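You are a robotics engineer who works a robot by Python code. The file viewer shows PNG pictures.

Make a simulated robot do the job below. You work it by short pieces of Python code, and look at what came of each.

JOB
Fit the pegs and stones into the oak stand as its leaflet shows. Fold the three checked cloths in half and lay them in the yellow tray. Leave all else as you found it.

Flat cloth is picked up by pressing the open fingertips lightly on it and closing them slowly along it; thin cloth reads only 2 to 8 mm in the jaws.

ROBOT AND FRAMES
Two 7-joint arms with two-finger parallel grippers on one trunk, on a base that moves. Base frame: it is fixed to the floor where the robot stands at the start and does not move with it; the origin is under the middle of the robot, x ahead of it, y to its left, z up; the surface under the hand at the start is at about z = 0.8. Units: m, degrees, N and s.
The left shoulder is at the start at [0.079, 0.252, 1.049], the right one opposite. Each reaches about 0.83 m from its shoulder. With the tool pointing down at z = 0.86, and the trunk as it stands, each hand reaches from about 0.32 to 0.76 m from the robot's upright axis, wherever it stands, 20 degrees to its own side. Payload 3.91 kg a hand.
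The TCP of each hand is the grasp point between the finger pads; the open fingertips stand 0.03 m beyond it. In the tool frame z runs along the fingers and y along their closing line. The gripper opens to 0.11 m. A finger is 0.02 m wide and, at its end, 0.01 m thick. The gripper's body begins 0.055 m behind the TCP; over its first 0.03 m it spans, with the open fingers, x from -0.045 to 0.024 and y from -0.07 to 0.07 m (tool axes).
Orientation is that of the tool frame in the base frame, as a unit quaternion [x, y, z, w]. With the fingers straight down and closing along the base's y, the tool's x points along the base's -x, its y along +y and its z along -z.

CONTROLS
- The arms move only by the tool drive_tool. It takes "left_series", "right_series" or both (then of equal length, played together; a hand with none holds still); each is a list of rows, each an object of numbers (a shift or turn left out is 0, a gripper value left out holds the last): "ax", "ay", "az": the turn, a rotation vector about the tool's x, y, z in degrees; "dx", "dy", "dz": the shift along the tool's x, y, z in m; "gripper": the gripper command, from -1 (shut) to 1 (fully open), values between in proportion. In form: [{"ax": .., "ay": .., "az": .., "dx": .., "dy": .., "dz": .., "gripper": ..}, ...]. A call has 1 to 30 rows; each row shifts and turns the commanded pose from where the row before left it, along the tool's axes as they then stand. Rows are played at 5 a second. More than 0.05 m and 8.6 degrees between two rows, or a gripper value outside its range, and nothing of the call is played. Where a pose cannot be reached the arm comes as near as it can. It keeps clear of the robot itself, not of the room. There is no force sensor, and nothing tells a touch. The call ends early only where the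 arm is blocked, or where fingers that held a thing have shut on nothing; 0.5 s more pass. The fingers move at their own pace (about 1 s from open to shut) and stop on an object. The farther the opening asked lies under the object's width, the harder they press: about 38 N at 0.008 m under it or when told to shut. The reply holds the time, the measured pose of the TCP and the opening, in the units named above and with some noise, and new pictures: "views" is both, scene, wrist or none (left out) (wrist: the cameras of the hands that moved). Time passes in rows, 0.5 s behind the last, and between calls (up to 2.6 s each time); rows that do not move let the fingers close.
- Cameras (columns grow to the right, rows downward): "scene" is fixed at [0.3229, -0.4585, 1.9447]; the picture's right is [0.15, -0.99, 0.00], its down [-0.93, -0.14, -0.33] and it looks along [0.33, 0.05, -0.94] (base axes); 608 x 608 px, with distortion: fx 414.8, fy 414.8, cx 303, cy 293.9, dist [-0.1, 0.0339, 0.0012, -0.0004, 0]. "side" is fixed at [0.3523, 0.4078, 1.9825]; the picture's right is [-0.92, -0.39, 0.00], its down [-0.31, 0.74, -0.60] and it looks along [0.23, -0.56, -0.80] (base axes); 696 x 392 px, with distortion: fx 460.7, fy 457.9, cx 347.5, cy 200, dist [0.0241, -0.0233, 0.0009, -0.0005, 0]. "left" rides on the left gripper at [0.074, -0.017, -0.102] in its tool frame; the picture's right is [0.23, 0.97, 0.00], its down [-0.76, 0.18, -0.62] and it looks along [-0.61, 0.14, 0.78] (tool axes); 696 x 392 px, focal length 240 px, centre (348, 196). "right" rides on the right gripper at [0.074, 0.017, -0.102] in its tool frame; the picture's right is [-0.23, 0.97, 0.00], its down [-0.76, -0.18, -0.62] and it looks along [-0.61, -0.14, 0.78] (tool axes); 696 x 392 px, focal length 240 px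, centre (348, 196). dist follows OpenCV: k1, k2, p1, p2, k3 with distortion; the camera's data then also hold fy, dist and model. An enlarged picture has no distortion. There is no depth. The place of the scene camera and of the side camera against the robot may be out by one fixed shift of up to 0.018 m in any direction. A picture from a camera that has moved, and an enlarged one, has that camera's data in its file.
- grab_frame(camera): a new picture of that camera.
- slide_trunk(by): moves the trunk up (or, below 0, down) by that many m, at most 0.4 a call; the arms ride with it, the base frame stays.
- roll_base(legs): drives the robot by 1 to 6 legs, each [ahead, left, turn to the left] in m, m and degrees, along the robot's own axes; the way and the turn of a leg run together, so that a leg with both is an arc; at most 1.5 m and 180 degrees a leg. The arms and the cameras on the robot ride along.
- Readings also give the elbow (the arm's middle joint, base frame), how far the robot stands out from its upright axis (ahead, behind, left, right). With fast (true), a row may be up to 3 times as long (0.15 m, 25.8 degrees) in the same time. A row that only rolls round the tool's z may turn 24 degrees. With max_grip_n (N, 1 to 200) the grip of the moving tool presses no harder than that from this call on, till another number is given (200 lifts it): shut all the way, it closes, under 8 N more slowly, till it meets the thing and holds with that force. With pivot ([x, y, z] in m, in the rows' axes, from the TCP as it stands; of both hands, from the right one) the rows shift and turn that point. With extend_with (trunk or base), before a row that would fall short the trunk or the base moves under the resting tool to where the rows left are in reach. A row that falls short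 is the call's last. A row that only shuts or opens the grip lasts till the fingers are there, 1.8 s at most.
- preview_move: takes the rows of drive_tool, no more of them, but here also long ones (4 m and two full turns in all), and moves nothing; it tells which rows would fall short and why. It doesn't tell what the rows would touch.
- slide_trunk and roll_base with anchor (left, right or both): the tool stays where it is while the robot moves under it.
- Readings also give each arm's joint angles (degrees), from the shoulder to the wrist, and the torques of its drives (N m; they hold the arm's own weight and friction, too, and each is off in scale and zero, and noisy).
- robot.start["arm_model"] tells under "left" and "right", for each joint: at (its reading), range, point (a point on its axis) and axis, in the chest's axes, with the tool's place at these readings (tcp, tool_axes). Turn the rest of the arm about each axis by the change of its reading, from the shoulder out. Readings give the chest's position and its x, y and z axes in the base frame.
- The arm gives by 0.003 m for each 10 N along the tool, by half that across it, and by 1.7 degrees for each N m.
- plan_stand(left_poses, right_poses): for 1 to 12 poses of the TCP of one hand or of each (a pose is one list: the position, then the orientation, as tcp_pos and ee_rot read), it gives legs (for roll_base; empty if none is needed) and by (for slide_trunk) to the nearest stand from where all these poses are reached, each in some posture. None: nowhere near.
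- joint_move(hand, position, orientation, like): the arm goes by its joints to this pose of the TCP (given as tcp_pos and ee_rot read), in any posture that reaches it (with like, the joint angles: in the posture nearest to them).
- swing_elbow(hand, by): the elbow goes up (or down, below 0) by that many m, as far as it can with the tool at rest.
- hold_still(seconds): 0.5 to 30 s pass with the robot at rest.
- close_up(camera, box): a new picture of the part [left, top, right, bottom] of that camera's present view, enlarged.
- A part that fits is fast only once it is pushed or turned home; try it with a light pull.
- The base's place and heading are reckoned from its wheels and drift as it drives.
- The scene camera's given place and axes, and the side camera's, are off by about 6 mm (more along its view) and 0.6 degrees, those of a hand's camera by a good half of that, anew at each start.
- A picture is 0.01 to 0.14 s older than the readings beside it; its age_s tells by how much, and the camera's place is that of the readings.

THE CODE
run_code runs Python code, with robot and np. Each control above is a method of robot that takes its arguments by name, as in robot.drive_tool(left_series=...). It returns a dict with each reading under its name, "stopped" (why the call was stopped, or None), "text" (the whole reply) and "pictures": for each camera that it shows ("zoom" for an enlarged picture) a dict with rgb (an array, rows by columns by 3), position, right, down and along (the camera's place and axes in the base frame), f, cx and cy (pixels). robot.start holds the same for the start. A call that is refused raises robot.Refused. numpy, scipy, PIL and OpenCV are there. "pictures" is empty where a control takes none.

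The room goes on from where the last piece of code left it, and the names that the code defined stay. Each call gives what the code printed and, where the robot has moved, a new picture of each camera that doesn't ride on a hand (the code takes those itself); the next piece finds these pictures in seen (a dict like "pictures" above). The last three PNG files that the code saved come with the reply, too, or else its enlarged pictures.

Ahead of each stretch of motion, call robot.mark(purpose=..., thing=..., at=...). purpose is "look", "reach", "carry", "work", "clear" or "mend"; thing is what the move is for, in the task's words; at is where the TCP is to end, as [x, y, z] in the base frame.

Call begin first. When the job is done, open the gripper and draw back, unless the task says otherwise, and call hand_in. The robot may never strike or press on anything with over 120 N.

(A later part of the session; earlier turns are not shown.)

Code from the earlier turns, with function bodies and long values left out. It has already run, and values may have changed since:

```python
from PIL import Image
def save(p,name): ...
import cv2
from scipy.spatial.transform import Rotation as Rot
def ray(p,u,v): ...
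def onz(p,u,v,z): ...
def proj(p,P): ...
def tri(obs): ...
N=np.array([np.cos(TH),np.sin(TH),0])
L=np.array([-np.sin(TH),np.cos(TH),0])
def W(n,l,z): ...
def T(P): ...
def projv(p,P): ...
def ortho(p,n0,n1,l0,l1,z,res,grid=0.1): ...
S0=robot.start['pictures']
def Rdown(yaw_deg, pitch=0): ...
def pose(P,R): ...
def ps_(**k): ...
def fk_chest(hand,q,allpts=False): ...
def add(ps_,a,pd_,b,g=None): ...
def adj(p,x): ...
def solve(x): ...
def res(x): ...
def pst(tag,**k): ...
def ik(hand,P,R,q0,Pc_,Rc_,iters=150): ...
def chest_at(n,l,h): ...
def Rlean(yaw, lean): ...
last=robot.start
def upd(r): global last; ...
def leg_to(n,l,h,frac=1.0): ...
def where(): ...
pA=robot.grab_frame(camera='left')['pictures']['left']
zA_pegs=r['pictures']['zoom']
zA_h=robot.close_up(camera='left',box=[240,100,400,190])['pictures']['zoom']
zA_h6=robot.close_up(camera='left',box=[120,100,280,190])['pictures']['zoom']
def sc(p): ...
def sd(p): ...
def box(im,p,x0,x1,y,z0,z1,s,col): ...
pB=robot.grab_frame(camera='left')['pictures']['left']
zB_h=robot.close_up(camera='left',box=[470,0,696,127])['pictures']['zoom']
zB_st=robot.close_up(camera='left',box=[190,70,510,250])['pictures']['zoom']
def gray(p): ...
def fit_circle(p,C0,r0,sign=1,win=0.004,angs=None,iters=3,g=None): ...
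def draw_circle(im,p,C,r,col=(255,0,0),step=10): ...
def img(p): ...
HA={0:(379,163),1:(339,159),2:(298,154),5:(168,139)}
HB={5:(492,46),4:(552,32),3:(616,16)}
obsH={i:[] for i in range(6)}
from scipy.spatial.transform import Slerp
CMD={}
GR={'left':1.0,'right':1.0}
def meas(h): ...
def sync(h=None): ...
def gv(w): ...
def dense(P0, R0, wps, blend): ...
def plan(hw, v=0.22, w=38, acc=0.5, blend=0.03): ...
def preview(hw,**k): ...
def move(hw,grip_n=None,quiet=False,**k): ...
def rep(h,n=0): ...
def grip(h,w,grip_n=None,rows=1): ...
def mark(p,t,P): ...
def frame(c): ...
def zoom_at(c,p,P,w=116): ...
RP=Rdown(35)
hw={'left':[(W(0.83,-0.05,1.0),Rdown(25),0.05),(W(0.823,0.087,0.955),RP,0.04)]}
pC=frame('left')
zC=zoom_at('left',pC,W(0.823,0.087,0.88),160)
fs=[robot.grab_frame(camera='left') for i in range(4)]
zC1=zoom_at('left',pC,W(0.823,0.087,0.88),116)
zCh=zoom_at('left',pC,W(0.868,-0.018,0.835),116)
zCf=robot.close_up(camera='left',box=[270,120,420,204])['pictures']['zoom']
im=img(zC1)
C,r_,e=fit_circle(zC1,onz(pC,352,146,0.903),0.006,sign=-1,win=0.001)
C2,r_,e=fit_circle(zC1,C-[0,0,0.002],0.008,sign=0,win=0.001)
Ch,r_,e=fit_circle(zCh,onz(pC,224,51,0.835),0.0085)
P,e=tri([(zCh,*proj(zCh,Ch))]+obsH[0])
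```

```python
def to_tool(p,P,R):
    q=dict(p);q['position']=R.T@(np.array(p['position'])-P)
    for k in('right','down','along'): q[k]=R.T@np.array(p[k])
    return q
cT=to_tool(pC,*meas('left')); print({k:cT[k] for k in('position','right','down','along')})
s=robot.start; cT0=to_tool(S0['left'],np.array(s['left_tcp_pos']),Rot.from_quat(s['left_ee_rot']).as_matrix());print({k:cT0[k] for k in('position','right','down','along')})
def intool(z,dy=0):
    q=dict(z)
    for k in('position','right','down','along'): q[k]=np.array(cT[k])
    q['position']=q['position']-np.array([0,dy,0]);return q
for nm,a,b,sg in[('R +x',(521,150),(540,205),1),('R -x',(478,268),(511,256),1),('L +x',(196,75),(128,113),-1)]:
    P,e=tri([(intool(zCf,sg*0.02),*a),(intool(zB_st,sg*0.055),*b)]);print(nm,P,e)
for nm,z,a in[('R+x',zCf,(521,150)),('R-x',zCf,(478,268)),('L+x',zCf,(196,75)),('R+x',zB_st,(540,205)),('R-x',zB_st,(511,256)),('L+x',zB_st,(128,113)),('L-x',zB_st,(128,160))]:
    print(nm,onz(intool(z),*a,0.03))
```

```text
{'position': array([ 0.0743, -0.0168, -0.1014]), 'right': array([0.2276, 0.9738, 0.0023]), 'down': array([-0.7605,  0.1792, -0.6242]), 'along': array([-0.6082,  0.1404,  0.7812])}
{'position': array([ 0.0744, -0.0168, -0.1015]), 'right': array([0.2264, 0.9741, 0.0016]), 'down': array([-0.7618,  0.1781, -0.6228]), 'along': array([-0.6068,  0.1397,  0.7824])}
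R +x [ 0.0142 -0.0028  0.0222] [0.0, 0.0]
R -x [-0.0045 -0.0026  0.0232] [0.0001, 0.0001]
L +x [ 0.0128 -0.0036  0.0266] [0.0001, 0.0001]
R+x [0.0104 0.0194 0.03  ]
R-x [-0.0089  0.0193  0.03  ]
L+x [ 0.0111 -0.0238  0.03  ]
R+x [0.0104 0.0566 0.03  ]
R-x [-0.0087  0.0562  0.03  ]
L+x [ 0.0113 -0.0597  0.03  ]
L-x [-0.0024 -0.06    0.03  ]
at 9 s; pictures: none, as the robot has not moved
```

```python
RCT={'left':np.array([[0.227,0.9739,0.002],[-0.7612,0.1787,-0.6235],[-0.6075,0.14,0.7818]]).T}
PCT={'left':np.array([0.0743,-0.0168,-0.1015])}
DC={'left':np.array([-0.004,0.003,0.0055]),'right':np.zeros(3)}
def toolpose(p,h='left'):
    Rc_=np.array([p['right'],p['down'],p['along']]).T; R=Rc_@RCT[h].T
    U,_,Vt=np.linalg.svd(R);R=U@Vt
    return np.array(p['position'])-R@PCT[h],R
def fx(p,h='left'):
    q=dict(p);P,R=toolpose(p,h);q['position']=np.array(p['position'])+R@DC[h];return q
def scale_to(p,C,r,rtrue): o=np.array(p['position']);return o+(C-o)*rtrue/r
def pegtop(z,guess,show=None):
    p=fx(z); C,r_,e=fit_circle(p,guess-[0,0,0.002],0.008,sign=0,win=0.001)
    if show is not None: draw_circle(show,p,C,r_)
    return scale_to(p,C,r_,0.008)+[0,0,0.002],r_,e
G1,r_,e=pegtop(zC1,onz(fx(pC),352,146,0.894));print(T(G1),r_,e)
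for nm,z,uv,pp in[('C',zCh,(224,51),pC),('A0',zA_h,HA[0],pA),('A5',zA_h6,HA[5],pA),('B5',zB_h,HB[5],pB)]:
    C,r_,e=fit_circle(fx(z),onz(fx(pp),*uv,0.829),0.0085);print(nm,T(C),r_,e)
Pg=np.array([G1[0],G1[1],G1[2]-0.011])
mark('reach','peg',Pg)
r=move({'left':[(Pg+[0,0,0.052],RP,None,0.1),(Pg,RP,None,0.1)]},blend=0.015)
pD=frame('left');zD=zoom_at('left',pD,G1-[0,0,0.02],200);save(zD,'a.png')
```

```text
[0.8245 0.0963 0.8942] 0.008009247142305881 0.038016978325868325
C [ 0.8666 -0.0087  0.829 ] 0.008573815016442679 0.014995917116789916
A0 [ 0.8727 -0.0159  0.829 ] 0.008514331070343039 0.03075621789489381
A5 [ 0.8667 -0.2952  0.829 ] 0.008517558962624109 0.035291441430566374
B5 [ 0.8688 -0.2922  0.829 ] 0.00855072061454315 0.037748851947112465
left 5 t 9.9 at [0.8248 0.0965 0.8819] err mm [ 0.3  0.2 -1.3] deg [-0.03  0.34  0.09] open 0.0401 chest z 1.0602 
    q [108.9, 121.4, -79.8, 107.7, -83.4, 86.1, -131.1] tau [-1.53, 4.45, 7.97, -0.29, 0.04, -0.12, -0.06]
at 10 s; pictures: scene, side, a.png
```

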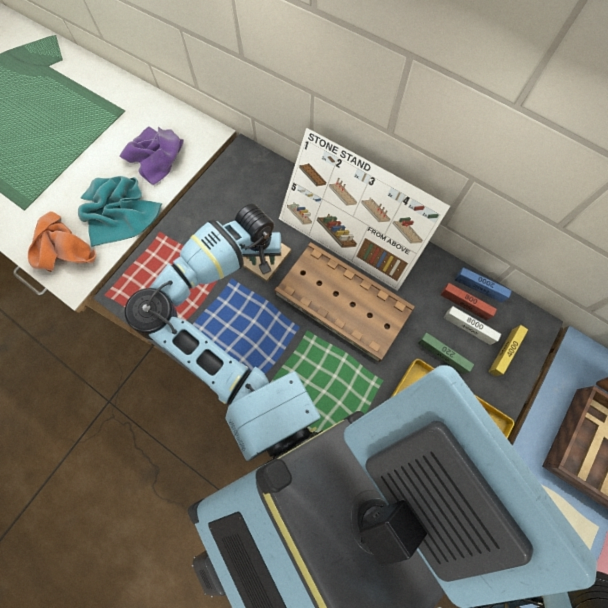

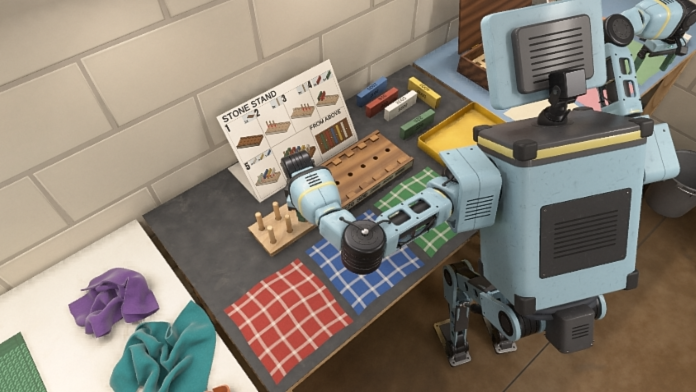

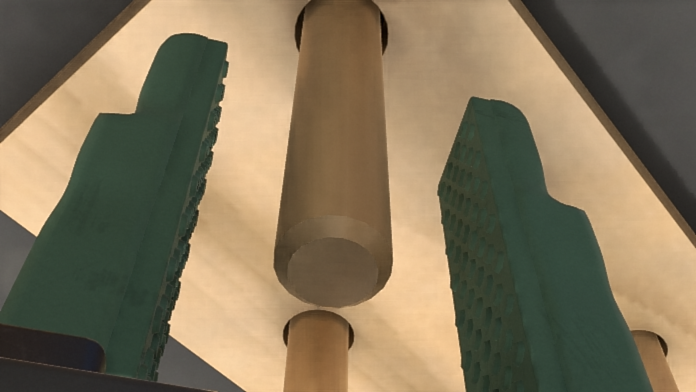

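```python
G1b,r_,e=pegtop(zD,G1);print(T(G1b),r_,e)
grip('left',0.0)
pE=frame('left');zE=zoom_at('left',pE,G1-[0,0,0.02],200);save(zE,'a.png')
G1c,r_,e=pegtop(zE,G1);print(T(G1c),r_,e)
H=[W(0.8666-0.0012*i,-0.0087-0.056*i,0.829) for i in range(6)]
Pg=CMD['left'][0]
Ph=np.array([H[0][0],H[0][1],Pg[2]+0.029+0.018])
mark('carry','peg',Ph)
r=move({'left':[(Pg+[0,0,0.062],RP,None,0.12),(Ph+[0,0,0.015],RP,None),(Ph,RP,None)]},blend=0.025)
pF=frame('left');zF=zoom_at('left',pF,Ph-[0,0,0.04],240);save(zF,'b.png')
zF2=zoom_at('left',pF,Ph-[0,0,0.085],116);save(zF2,'c.png')
```

```text
[0.8244 0.0956 0.894 ] 0.007981230273641511 0.041675022070712144
left 0 t 10.7 at [0.8248 0.0965 0.8818] err mm [ 0.3  0.2 -1.4] deg [-0.03  0.34  0.09] open 0.0148 chest z 1.0602 
    q [108.8, 121.4, -79.9, 107.7, -83.4, 86.1, -131.1] tau [-1.15, 4.9, 7.26, -0.1, -0.04, -0.03, -0.11]
[0.824  0.0962 0.8941] 0.007992622219434437 0.10013140033968311
left 7 t 12.5 at [ 0.867  -0.0092  0.929 ] err mm [ 0.4 -0.5 -1.2] deg [-0.02  0.23  0.09] open 0.0148 chest z 1.0602 
    q [104.6, 108.6, -64.5, 112.4, -81.4, 95.2, -112.2] tau [2.68, 5.03, 7.64, -0.33, 0.06, -0.14, -0.05]
at 12 s; pictures: scene, side, a.png, b.png, c.png
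```

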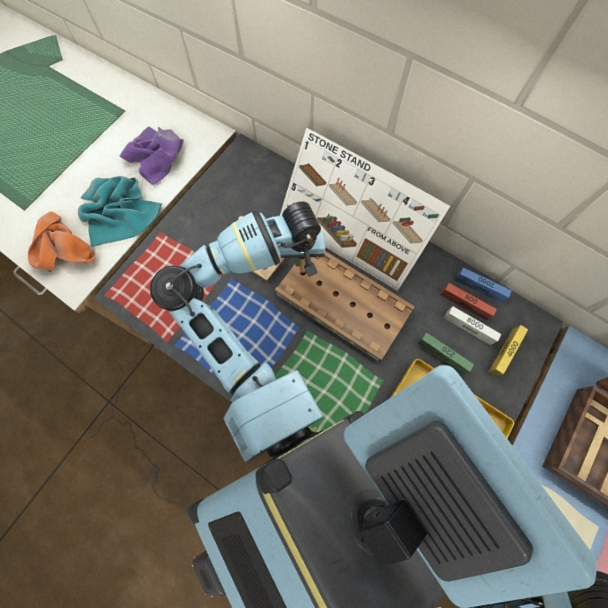

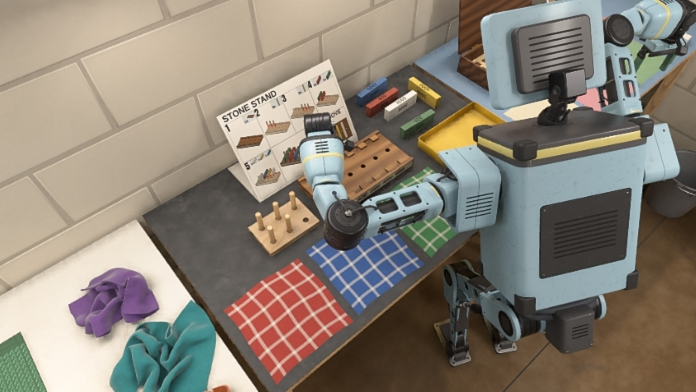

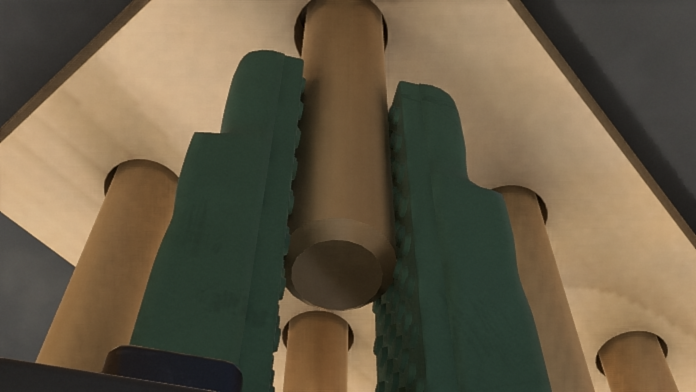

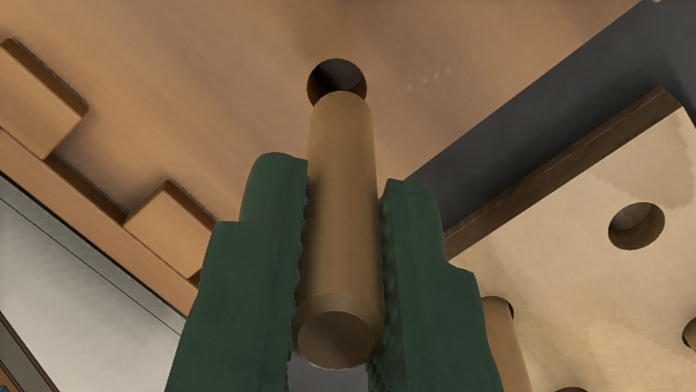

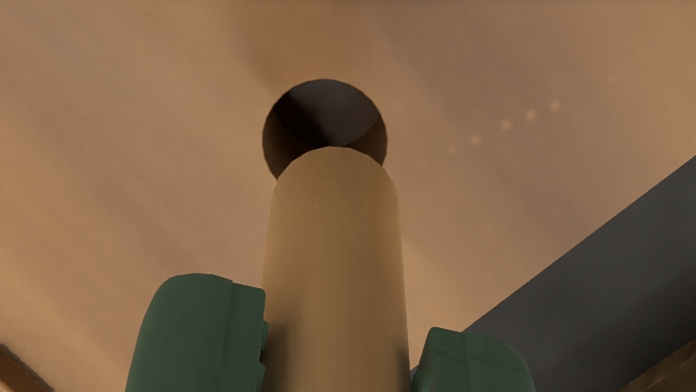

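```python
im=img(zF2);p=fx(zF2)
Ch,rh,e=fit_circle(p,H[0],0.00857,win=0.003,angs=np.arange(215-110,215+111,4));print('hole',T(Ch),rh,e);draw_circle(im,p,Ch,rh)
im2=img(zF)
Gt,r_,e=pegtop(zF,meas('left')[0]+[0,0,0.012],im2);print('top',T(Gt),r_,e)
for ln in(0.080,0.084,0.088,0.090):
    Cb,rb,e=fit_circle(p,Gt-[0,0,ln-0.002],0.008,sign=0,win=0.0025,angs=np.arange(215-80,215+81,4));print(ln,'bottom',T(Cb),rb,e)
draw_circle(im,p,Cb,rb,(0,255,0))
Image.fromarray(np.vstack([im,im2])).save('a.png')
print(T(toolpose(zF2)[0]))
```

```text
hole [ 0.8678 -0.0095  0.829 ] 0.008592233679420642 0.00791788741913869
top [ 0.8672 -0.0078  0.9391] 0.007825451063869204 0.1416742554388767
0.08 bottom [ 0.8671 -0.0082  0.8611] 0.008264792790205042 0.14230860212144544
0.084 bottom [ 0.8653 -0.0099  0.8571] 0.007735907467323376 0.03616541804452814
0.088 bottom [ 0.8664 -0.0087  0.8531] 0.007917343244374516 0.03696732145035651
0.09 bottom [ 0.867  -0.0081  0.8511] 0.00800796964476107 0.03797728801228744
[ 0.867  -0.0089  0.9286]
at 12 s; pictures: a.png
```

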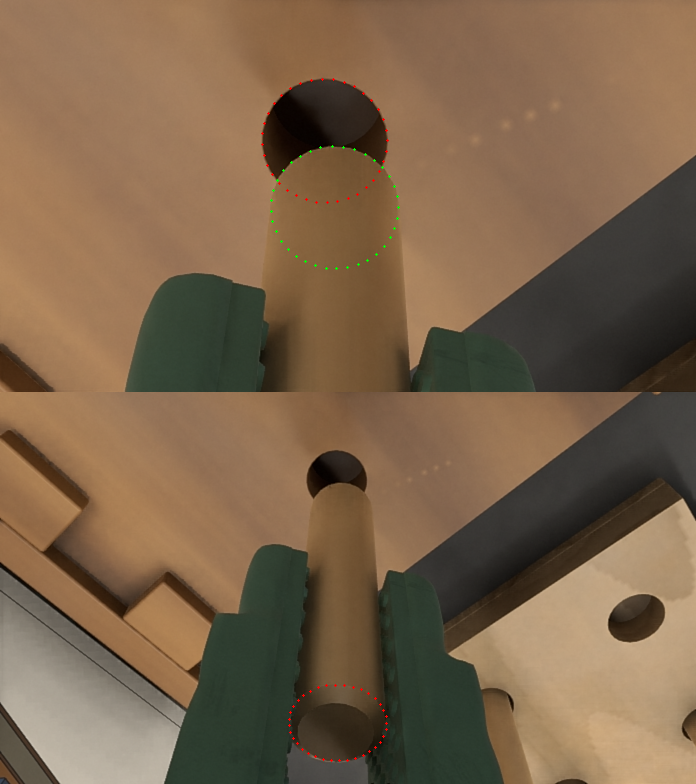

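```python
def jac(h):
    q=last[h+'_joint angles'];p,R,pts,axs=fk_chest(h,q,True);Rc_=np.array(last['chest axes']).T
    return Rc_@np.cross(axs,p-pts).T
TAU0={}
def tare(h='left'): TAU0[h]=np.array(last[h+'_joint torques'])
def force(h='left'):
    d=np.array(last[h+'_joint torques'])-TAU0[h]; w=np.array([1,1,1,1.5,4,4,4.])
    F=np.linalg.lstsq(jac(h).T*w[:,None],d*w,rcond=None)[0]; return T(F).round(1)
tare()
d=Ch-Cb;d[2]=0;d*=0.95
P0=CMD['left'][0]+d
mark('work','peg',[P0[0],P0[1],0.886])
r=move({'left':[(P0-[0,0,0.012],RP,None,0.05),(np.r_[P0[:2],0.895],RP,None,0.04)]},blend=0.004)
print('force on room',force())
pG=frame('left');zG=zoom_at('left',pG,meas('left')[0]-[0,0,0.025],220);save(zG,'a.png')
```

```text
left 5 t 13.7 at [ 0.868  -0.0099  0.8939] err mm [ 0.6  0.1 -1.1] deg [-0.02  0.23  0.09] open 0.0148 chest z 1.0599 
    q [104.5, 108.8, -70.5, 113.4, -83.7, 89.5, -112.2] tau [2.55, 5.64, 7.54, -0.19, 0.1, -0.11, -0.04]
force on room [-0.5  0.1  0.2]
at 14 s; pictures: scene, side, a.png
```

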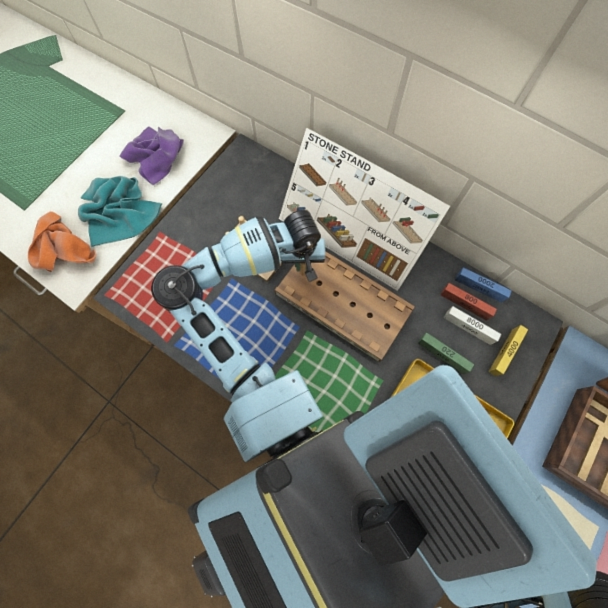

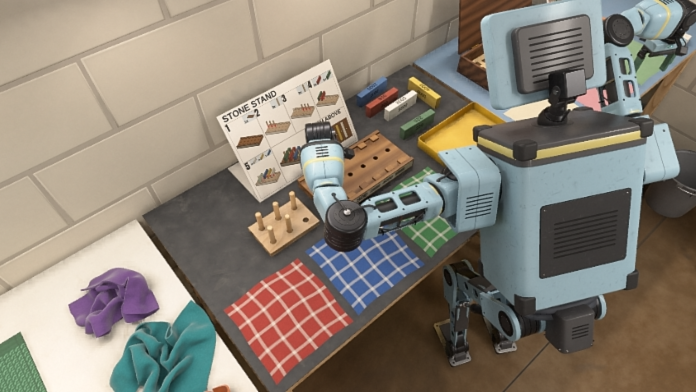

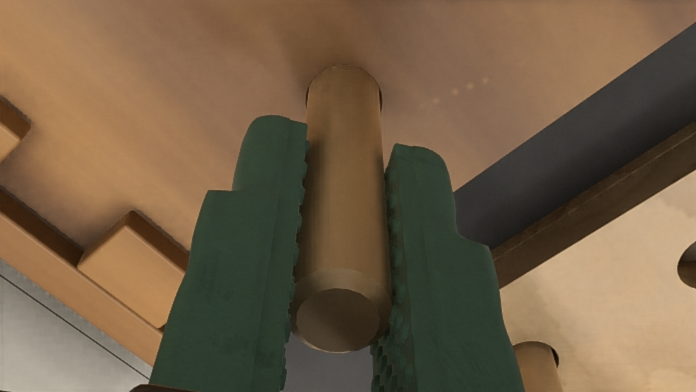

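```python
def flat(z,guess,show=None):
    p=fx(z); best=None
    for dz in(0,0.002,-0.002,0.004):
        C,r_,e=fit_circle(p,guess+[0,0,dz],0.006,sign=0,win=0.0009)
        if best is None or e<best[2]: best=(C,r_,e)
    C,r_,e=best
    if show is not None: draw_circle(show,p,C,r_)
    return scale_to(p,C,r_,0.006),r_,e
def pegstate(name=None):
    pG=frame('left');P,R=toolpose(pG);z=zoom_at('left',pG,P-[0,0,0.02],200);im=img(z)
    C,r_,e=flat(z,P+[0.0,0,0.012],im)
    if name: Image.fromarray(im).save(name)
    print('   peg top',T(C),'in tool',(R.T@(C-P)*1000).round(1),'fit',round(e,3)); return C
pegstate()
tare()
for zc in(0.885,0.880):
    r=move({'left':[(np.r_[P0[:2],zc],RP,None,0.03)]}); print('force',force()); pegstate('a.png')
    if force()[2]<-25: break
```

```text
peg top [ 0.8674 -0.01    0.9063] in tool [  0.8   0.2 -12.6] fit 0.038
left 2 t 14.5 at [ 0.8682 -0.0098  0.8837] err mm [ 0.8  0.2 -1.3] deg [-0.02  0.23  0.09] open 0.0148 chest z 1.0599 
    q [103.8, 108.8, -71.7, 113.5, -84.2, 87.6, -112.2] tau [2.13, 6.46, 8.02, 0.02, -0.01, -0.06, -0.06]
force [-0.3  0.6  0.8]
   peg top [ 0.8674 -0.01    0.8963] in tool [  0.8   0.2 -12.6] fit 0.032
left 1 t 14.9 at [ 0.868  -0.0098  0.8837] err mm [0.6 0.2 3.7] deg [-0.11 -0.01  0.09] open 0.0148 chest z 1.0599 
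    q [103.6, 108.8, -71.8, 113.5, -84.3, 87.3, -112.2] tau [-0.48, 5.02, 4.05, 0.22, 0.08, -0.26, -0.09]
force [  0.4   0.  -11.4]
   peg top [ 0.8671 -0.0101  0.8963] in tool [  0.9   0.2 -12.7] fit 0.036
at 15 s; pictures: scene, side, a.png
```

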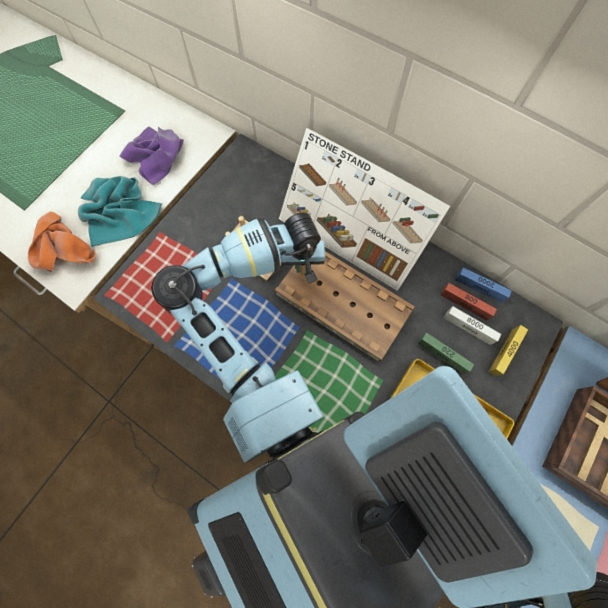

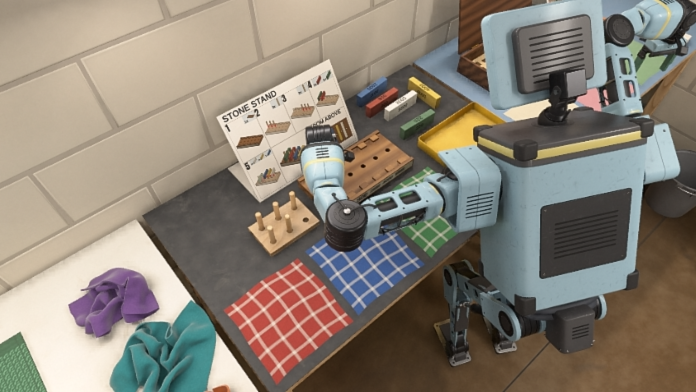

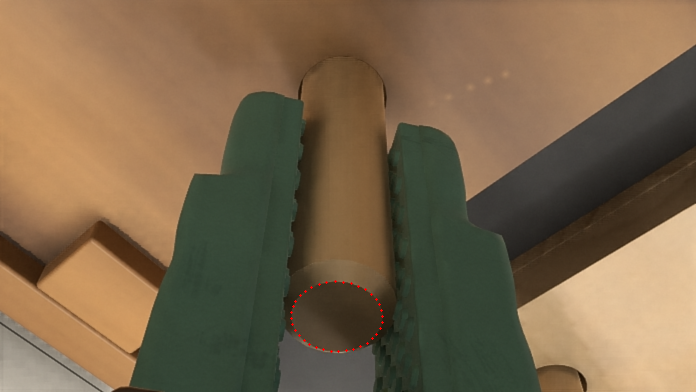

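```python
def enh(p,C,half=90,gain=3.0,s=4):
    u,v=proj(p,C);u,v=int(u),int(v);a=np.asarray(p['rgb']).astype(float)
    q=dict(p);x0,y0=max(u-half,0),max(v-half,0)
    c=np.clip(a[y0:y0+2*half,x0:x0+2*half]*gain,0,255).astype(np.uint8)
    c=cv2.resize(c,None,fx=s,fy=s,interpolation=cv2.INTER_CUBIC)
    q['rgb']=c;q['f']=p['f']*s;q['cx']=(p['cx']-x0+0.5)*s-0.5;q['cy']=(p['cy']-y0+0.5)*s-0.5
    return q
outs=[]
for z,C in[(zF2,Ch),(zCh,W(0.8666,-0.0087,0.829))]:
    q=enh(fx(z),C,80,2.5);im=img(q)
    for dpt,col in[(0.02,(255,0,0)),(0.0227,(0,255,0)),(0.028,(0,128,255))]: draw_circle(im,q,C-[0,0,dpt],0.0086,col,6)
    outs.append(im)
Image.fromarray(np.hstack(outs)).save('a.png')
```

```text
at 15 s; pictures: a.png
```

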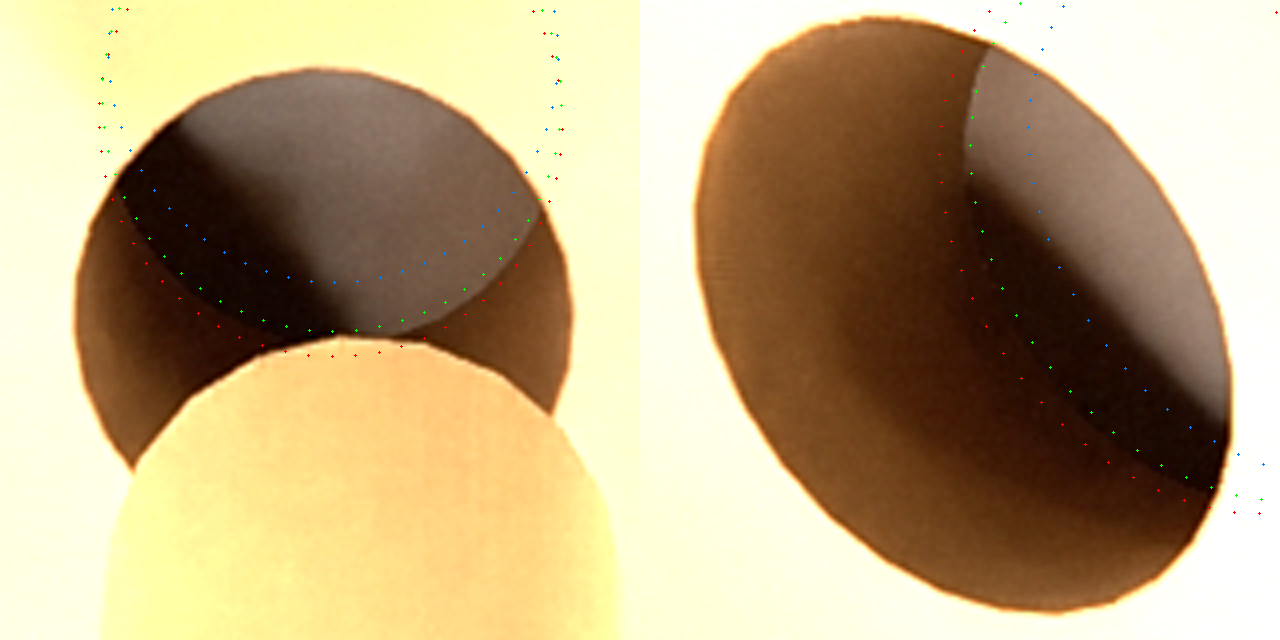

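```python
r=move({'left':[(np.r_[P0[:2],0.868],RP,None,0.03)]}); print('force',force()); pegstate('a.png')
r=move({'left':[(np.r_[P0[:2],0.885],RP,None,0.06)]}); print('force',force()); Ca=pegstate()
r=move({'left':[(np.r_[P0[:2],0.890],RP,-1,0.012)]},grip_n=2); print('force',force()); Cb_=pegstate('b.png')
print('peg rose mm',(Cb_-Ca)[2]*1000)
```

```text
left 2 t 15.7 at [ 0.8683 -0.0097  0.8805] err mm [ 0.8  0.3 12.5] deg [-0.09 -0.35  0.2 ] open 0.0148 chest z 1.0597 
    q [103.0, 108.8, -72.1, 113.5, -84.8, 86.3, -112.1] tau [-4.7, 1.69, -1.91, 1.58, 0.21, -0.5, -0.01]
force [  1.2  -1.8 -30.9]
   peg top [ 0.8675 -0.0101  0.896 ] in tool [  0.5   0.1 -15.8] fit 0.037
left 2 t 16.5 at [ 0.8683 -0.0093  0.8832] err mm [ 0.9  0.7 -1.8] deg [ 0.01 -0.11  0.09] open 0.0148 chest z 1.0599 
    q [102.9, 109.0, -71.2, 113.8, -84.4, 87.0, -112.0] tau [2.48, 6.42, 7.73, 1.05, 0.61, 0.18, -0.04]
force [-3.2 -1.4  2.1]
   peg top [ 0.8675 -0.0098  0.899 ] in tool [  0.4   0.2 -16.1] fit 0.032
left 3 t 17.4 at [ 0.8676 -0.0102  0.8893] err mm [ 0.2 -0.2 -0.7] deg [-0.02  0.23  0.09] open 0.0156 chest z 1.06 
    q [103.1, 109.0, -70.3, 113.6, -83.6, 88.1, -112.2] tau [3.04, 5.79, 7.44, -0.15, -0.01, 0.01, -0.09]
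force [-0.2  0.5  0.6]
   peg top [ 0.8665 -0.0106  0.9054] in tool [  1.1   0.2 -16.4] fit 0.038
peg rose mm 6.382663483971096
at 17 s; pictures: scene, side, a.png, b.png
```

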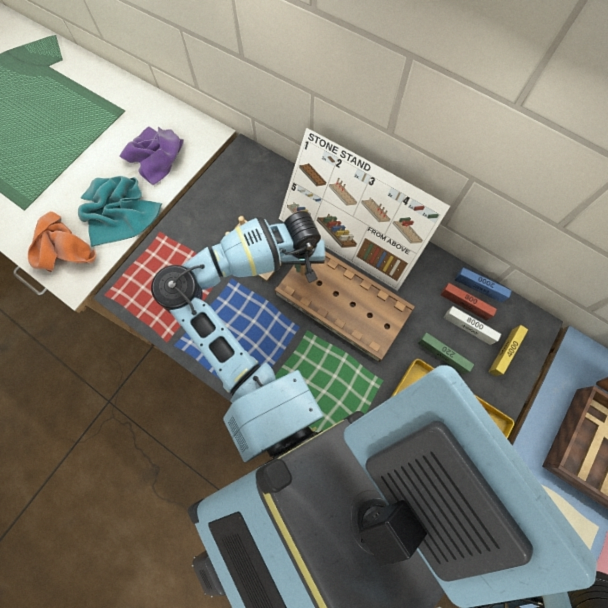

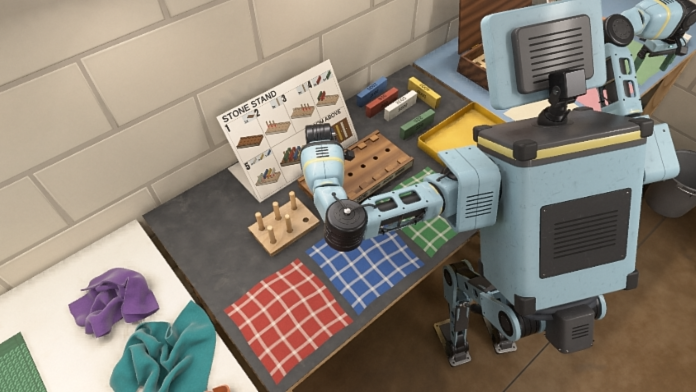

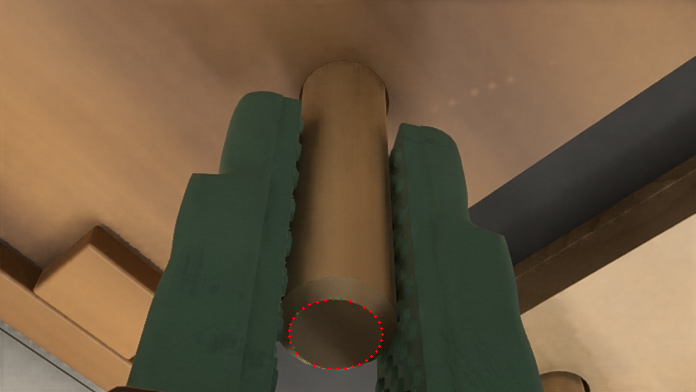

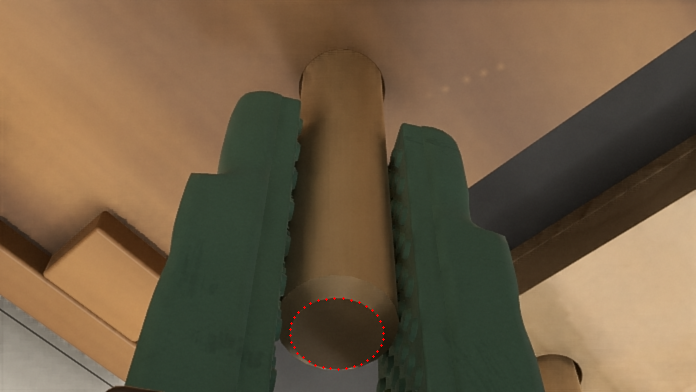

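```python
r=move({'left':[(np.r_[P0[:2],0.8785],RP,None,0.04)]}); print('force',force()); pegstate()
mark('clear','peg',np.r_[P0[:2],0.945])
grip('left',0.038,grip_n=200)
pH=frame('left');zH=zoom_at('left',pH,np.r_[P0[:2],0.86],200);zHb=zoom_at('left',pH,np.r_[P0[:2],0.829],116)
im=img(zH);Ct,r_,e=flat(zH,np.r_[P0[:2],0.8963],im);print('top',T(Ct),e)
Ct2,r_,e=pegtop(zH,Ct,im);print('top',T(Ct2),e)
Image.fromarray(np.vstack([im,img(zHb)])).save('a.png')
Cm,r_,e=pegtop(pC,onz(fx(pC),344,228,0.894));print('far mid',T(Cm),r_,e, T(onz(fx(pC),344,228,0.894)))
```

```text
left 2 t 18.4 at [ 0.8679 -0.0098  0.8788] err mm [0.5 0.1 0.3] deg [-0.01  0.11  0.09] open 0.0158 chest z 1.06 
    q [102.2, 109.0, -71.6, 113.7, -84.4, 86.2, -112.1] tau [1.63, 5.92, 6.39, 0.27, 0.05, -0.07, -0.07]
force [-0.4  0.3 -3.2]
   peg top [ 0.8672 -0.0101  0.8964] in tool [  0.7   0.2 -17.8] fit 0.034
left 0 t 19.0 at [ 0.8679 -0.0098  0.8779] err mm [ 0.4  0.2 -0.6] deg [0.11 0.12 0.09] open 0.0378 chest z 1.06 
    q [102.2, 109.0, -71.7, 113.7, -84.5, 86.0, -112.1] tau [3.09, 6.4, 7.84, 0.08, 0.09, -0.04, -0.13]
top [ 0.8676 -0.01    0.8964] 0.02175244294683144
top [ 0.8674 -0.0101  0.8964] 0.13927654860750907
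far mid [0.8852 0.1543 0.8947] 0.008033756779882254 0.08504299721049778 [0.8845 0.1536 0.894 ]
at 20 s; pictures: scene, side, a.png
```

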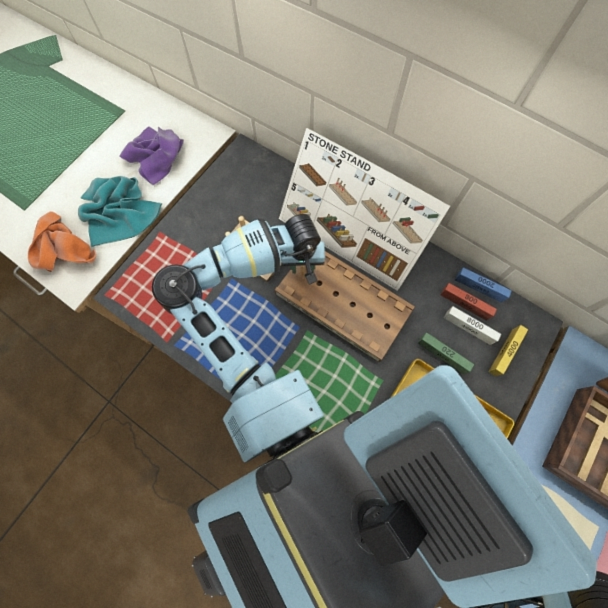

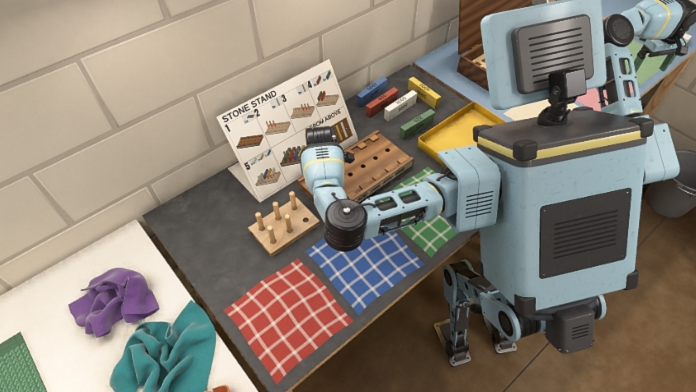

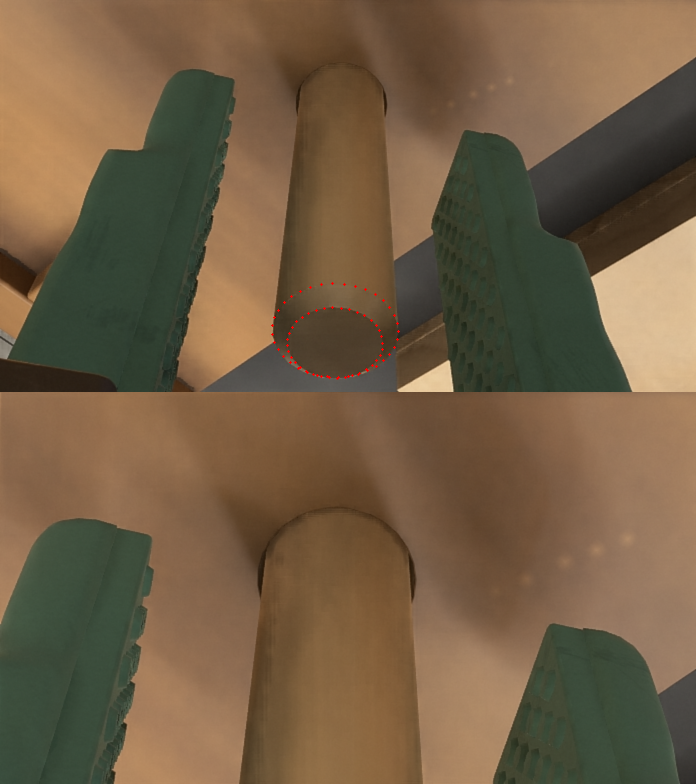

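```python
p=fx(zHb);im=img(zHb)
angs=np.r_[np.arange(215-105,215-62,2),np.arange(215+62,215+105,2),np.arange(215-40,215+41,6)]
Ch2,rh2,e=fit_circle(p,np.r_[Ct[:2],0.829],0.0086,win=0.0009,angs=angs);print(T(Ch2),rh2,e)
P,e=tri([(p,*proj(p,Ch2)),(fx(zF2),*proj(fx(zF2),Ch))]);print('hole tri',T(P),e,'protrusion',Ct[2]-P[2])
print('by radius 8.6:',T(scale_to(p,Ch2,rh2,0.0086)),T(scale_to(fx(zF2),Ch,rh,0.0086)))
ang=np.radians(-1.5);eL=L*np.cos(ang)-N*np.sin(ang);eN=N*np.cos(ang)+L*np.sin(ang)
Gb=W(0.8244,0.0957,0.894)
PEG=[Gb,Gb+0.06*eL,Gb+0.12*eL,Gb+0.06*eN,Gb+0.06*eN+0.06*eL,Gb+0.06*eN+0.12*eL]
print([T(x) for x in PEG])
def to_peg(i,R=RP):
    G=PEG[i];P=CMD['left'][0];Pg=G-[0,0,0.012]
    mark('reach','peg',Pg)
    move({'left':[(np.r_[P[:2],0.958],CMD['left'][1],None,0.15),(np.r_[G[:2],0.958],R,None),(Pg,R,None,0.13)]},blend=0.025)
    pD=frame('left');zD=zoom_at('left',pD,G-[0,0,0.02],200);im=img(zD)
    best=None
    for dx in(0,-0.0015,0.0015,-0.003,0.003):
        for dy in(0,-0.0015,0.0015,-0.003,0.003):
            C,r_,e=fit_circle(fx(zD),G+R@np.array([dx,dy,0]),0.006,sign=0,win=0.0009)
            if abs(r_-0.006)<0.0003 and(best is None or e<best[2]): best=(C,r_,e)
        if best and best[2]<0.03: break
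    C,r_,e=best;draw_circle(im,fx(zD),C,r_);Image.fromarray(im).save('a.png')
    C=scale_to(fx(zD),C,r_,0.006);Pt,Rt=toolpose(zD);d=Rt.T@(C-Pt)
    print('peg top',T(C),'in tool',(d*1000).round(1),'fit',round(e,3));return d
d=to_peg(1)
```

```text
[ 0.8678 -0.0095  0.829 ] 0.008693285265610612 0.03574739017837142
hole tri [ 0.8679 -0.0094  0.8286] [0.0, 0.0] protrusion 0.0677219472561229
by radius 8.6: [ 0.8673 -0.01    0.8306] [ 0.8679 -0.0094  0.8288]
[array([0.8244, 0.0957, 0.894 ]), array([0.826 , 0.1557, 0.894 ]), array([0.8275, 0.2157, 0.894 ]), array([0.8844, 0.0941, 0.894 ]), array([0.886 , 0.1541, 0.894 ]), array([0.8875, 0.2141, 0.894 ])]
left 11 t 22.3 at [0.8266 0.1557 0.8807] err mm [ 0.7  0.  -1.3] deg [-0.02  0.23  0.09] open 0.0378 chest z 1.06 
    q [110.4, 121.6, -81.8, 97.0, -83.6, 86.8, -142.0] tau [-2.64, 4.0, 8.38, -0.65, 0.07, -0.04, -0.21]
peg top [0.8251 0.155  0.8948] in tool [  1.6   0.3 -14.5] fit 0.071
at 22 s; pictures: scene, side, a.png
```

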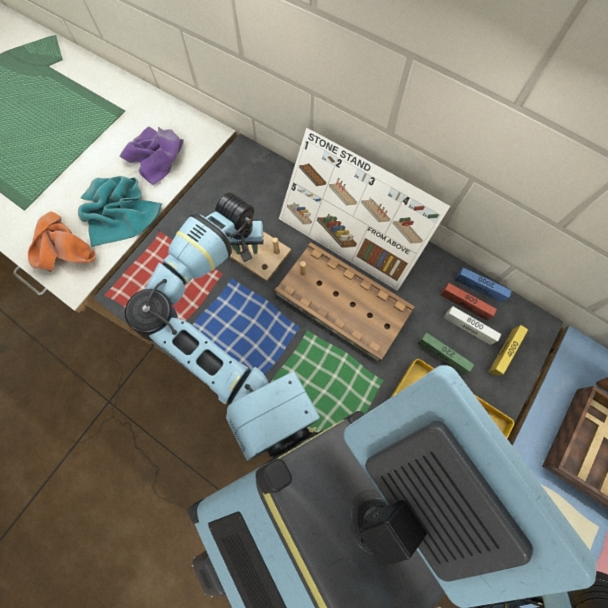

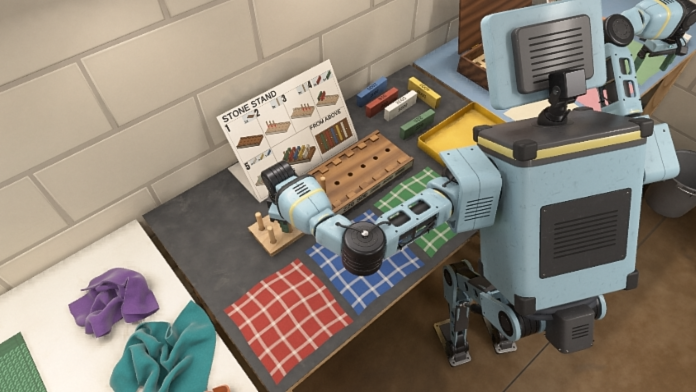

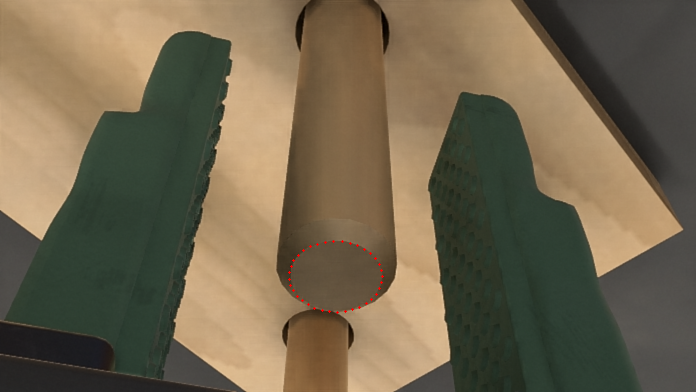

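```python
HZ=0.8286
H=[W(0.8679-0.0012*i,-0.0094-0.056*i,HZ) for i in range(6)]
def carry_peg(i,R=RP):
    grip('left',0.0)
    P=CMD['left'][0];Ph=np.r_[H[i][:2],0.928]-W(0.0004,0,0)
    mark('carry','peg',Ph)
    move({'left':[(np.r_[P[:2],1.002],CMD['left'][1],None,0.18),(np.r_[Ph[:2],1.002],R,None),(Ph,R,None,0.15)]},blend=0.035)
    return aim(i)
def aim(i):
    pF=frame('left');P,R=toolpose(pF);z=zoom_at('left',pF,P-[0,0,0.085],116);p=fx(z);im=img(z)
    zt=zoom_at('left',pF,P-[0,0,0.02],200);im2=img(zt)
    a0=np.degrees(np.arctan2(R[:,0]@L,R[:,0]@N))
    Ch,rh,e=fit_circle(p,H[i],0.0086,win=0.004,angs=np.arange(a0-100,a0+101,4));draw_circle(im,p,Ch,rh)
    print('hole',T(Ch),round(rh,5),round(e,3),'by radius',T(scale_to(p,Ch,rh,0.0086)))
    Ct,r_,e=flat(zt,P+R@np.array([0.001,0.0002,-0.013]),im2);print('top',T(Ct),round(e,3))
    best=None
    for dx in(0,-0.002,0.002):
        c=fit_circle(p,Ct-[0,0,0.088]+R[:,0]*dx,0.008,sign=0,win=0.0015,angs=np.arange(a0-80,a0+81,4))
        if best is None or c[2]<best[2]: best=c
    Cb,rb,e=best;draw_circle(im,p,Cb,rb,(0,255,0));print('bottom',T(Cb),round(rb,5),round(e,3))
    Image.fromarray(np.vstack([im,im2])).save('a.png')
    Chs=scale_to(p,Ch,rh,0.0086);Chs=(Chs+Ch)/2
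    d=Chs-Cb;drop=(Cb[2]-0.002)-(Chs[2]-0.022);d[2]=0;print('shift mm',(T(d)*1000).round(2),'drop',round(drop,4))
    H[i]=Chs
    return d,drop
d,drop=carry_peg(1)
```

```text
left 0 t 22.8 at [0.8267 0.1556 0.8807] err mm [ 0.7 -0.1 -1.3] deg [-0.02  0.23  0.09] open 0.0148 chest z 1.06 
    q [110.3, 121.6, -81.8, 97.0, -83.6, 86.7, -142.0] tau [-2.4, 4.39, 7.84, -0.38, 0.1, 0.04, -0.1]
left 12 t 25.6 at [ 0.8671 -0.0648  0.9269] err mm [ 0.8  0.6 -1.1] deg [ 0.11  0.01 -0.02] open 0.0148 chest z 1.0587 
    q [82.1, 107.2, -45.3, 117.6, -77.8, 89.2, -102.9] tau [5.01, 11.26, 7.63, -0.47, 0.06, -0.07, -0.07]
hole [ 0.8682 -0.0646  0.8286] 0.00865 0.02 by radius [ 0.8679 -0.0649  0.8298]
top [ 0.8658 -0.0651  0.9407] 0.037
bottom [ 0.8662 -0.0648  0.8527] 0.008 0.037
shift mm [ 1.87 -0.01  0.  ] drop 0.0435
at 26 s; pictures: scene, side, a.png
```

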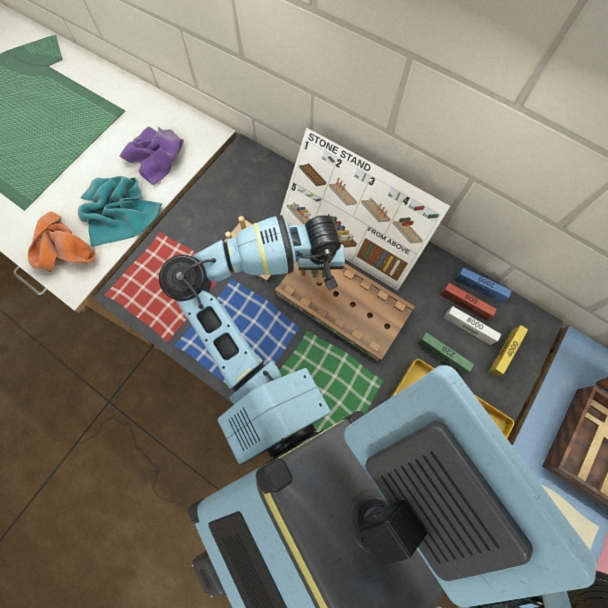

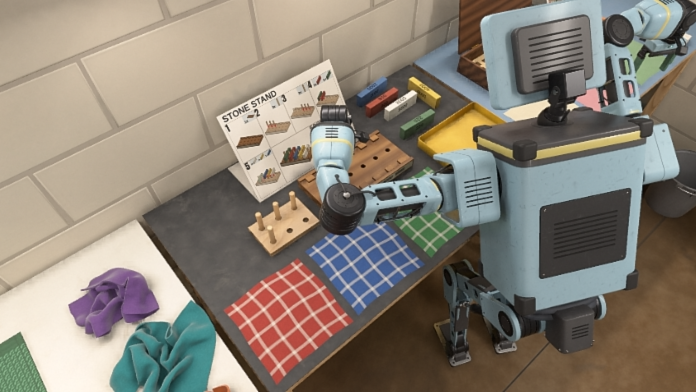

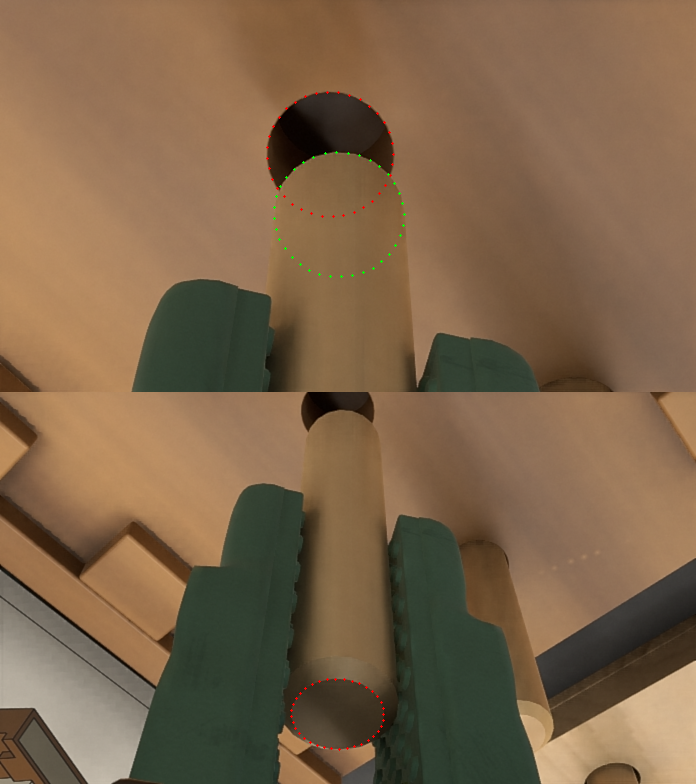

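```python
where()
def insert(i,d,drop):
    tare();P,R=CMD['left'];P0=P+d
    Pe=P0-[0,0,drop+0.005]
    mark('work','peg',Pe)
    move({'left':[(P0-[0,0,0.012],R,None,0.06),(Pe,R,None,0.045)]},blend=0.005)
    F=force();print('force',F);C=pegstate('b.png');pr=C[2]-H[i][2];print('protrusion',round(pr,4),'elbow',T(last['left_elbow']))
    return pr<0.0695
ok=insert(1,d,drop)
```

```text
t 25.6 base [ 0.3229 -0.3795] -27.4 chest z 1.0587
  left [ 0.8671 -0.0648  0.9269] open 0.0148 q [82.1, 107.2, -45.3, 117.6, -77.8, 89.2, -102.9] elbow [0.6188 0.1191 1.1151]
  right [ 0.4404 -1.0929  1.0198] open 0.11 q [154.0, -0.2, 97.0, 86.3, 58.4, 85.9, 96.8] elbow [ 0.5233 -0.7955  1.216 ]
left 6 t 27.3 at [ 0.8686 -0.0651  0.8829] err mm [0.5 0.3 3.4] deg [ 0.13 -0.22 -0.02] open 0.0148 chest z 1.0589 
    q [79.2, 106.9, -50.7, 118.4, -81.5, 81.7, -102.7] tau [1.79, 9.24, 4.48, -0.26, 0.03, -0.19, -0.08]
force [  0.7   0.  -11.2]
   peg top [ 0.8674 -0.0658  0.8973] in tool [  1.4   0.2 -14.5] fit 0.035
protrusion 0.0681 elbow [0.6241 0.1171 1.113 ]
at 28 s; pictures: scene, side, b.png
```

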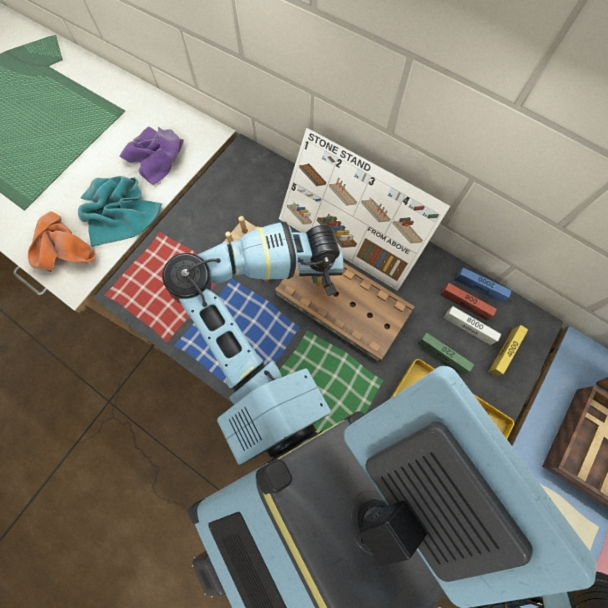

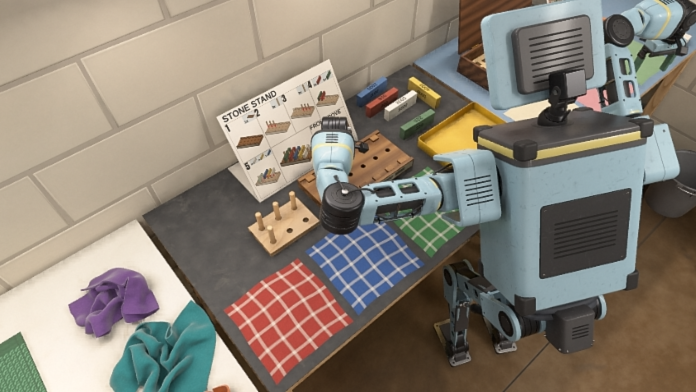

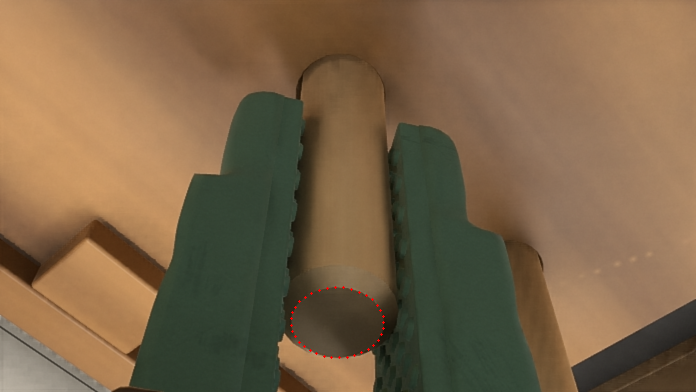

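```python
def release(thing='peg',w=0.038):
    mark('clear',thing,CMD['left'][0]+[0,0,0.07]);grip('left',w)
def nexthole(i): H[i]=H[i-1]+W(-0.0008,-0.0557,0)
release()
d=to_peg(2)
if abs(d[1])<0.0015 and abs(d[0])<0.004:
    nexthole(2);d,drop=carry_peg(2)
```

```text
left 0 t 28.4 at [ 0.8685 -0.0652  0.8788] err mm [ 0.3  0.2 -0.7] deg [ 0.13 -0.22 -0.02] open 0.0378 chest z 1.0588 
    q [79.0, 106.9, -51.3, 118.6, -81.8, 81.0, -102.5] tau [4.64, 12.07, 7.24, 0.08, -0.01, -0.13, -0.06]
left 13 t 31.6 at [0.8283 0.2159 0.8804] err mm [ 0.7  0.3 -1.6] deg [-0.02  0.23 -0.02] open 0.0378 chest z 1.0594 
    q [94.2, 121.2, -78.5, 84.0, -73.7, 78.5, -155.2] tau [-2.38, 10.73, 7.9, -0.78, -0.06, 0.0, -0.07]
peg top [0.8267 0.2159 0.8947] in tool [  1.3   0.9 -14.3] fit 0.029
left 0 t 32.4 at [0.8284 0.2157 0.8806] err mm [ 0.8  0.1 -1.4] deg [-0.02  0.23 -0.02] open 0.0148 chest z 1.0594 
    q [94.2, 121.2, -78.5, 84.0, -73.7, 78.5, -155.2] tau [-1.94, 9.83, 7.42, -1.51, 0.04, 0.01, -0.13]
left 15 t 35.8 at [ 0.8675 -0.1207  0.9269] err mm [ 0.6 -0.2 -1.1] deg [-0.1  -0.24 -0.14] open 0.0148 chest z 1.0597 
    q [60.5, 103.6, -23.2, 120.8, -77.3, 87.9, -93.2] tau [6.71, 13.53, 7.12, -0.61, 0.06, -0.02, -0.07]
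hole [ 0.8684 -0.1214  0.8292] 0.00865 0.024 by radius [ 0.8681 -0.1217  0.8303]
top [ 0.8658 -0.1215  0.9418] 0.032
bottom [ 0.8663 -0.1211  0.8538] 0.00788 0.028
shift mm [ 1.89 -0.44  0.  ] drop 0.0441
at 36 s; pictures: scene, side, a.png
```

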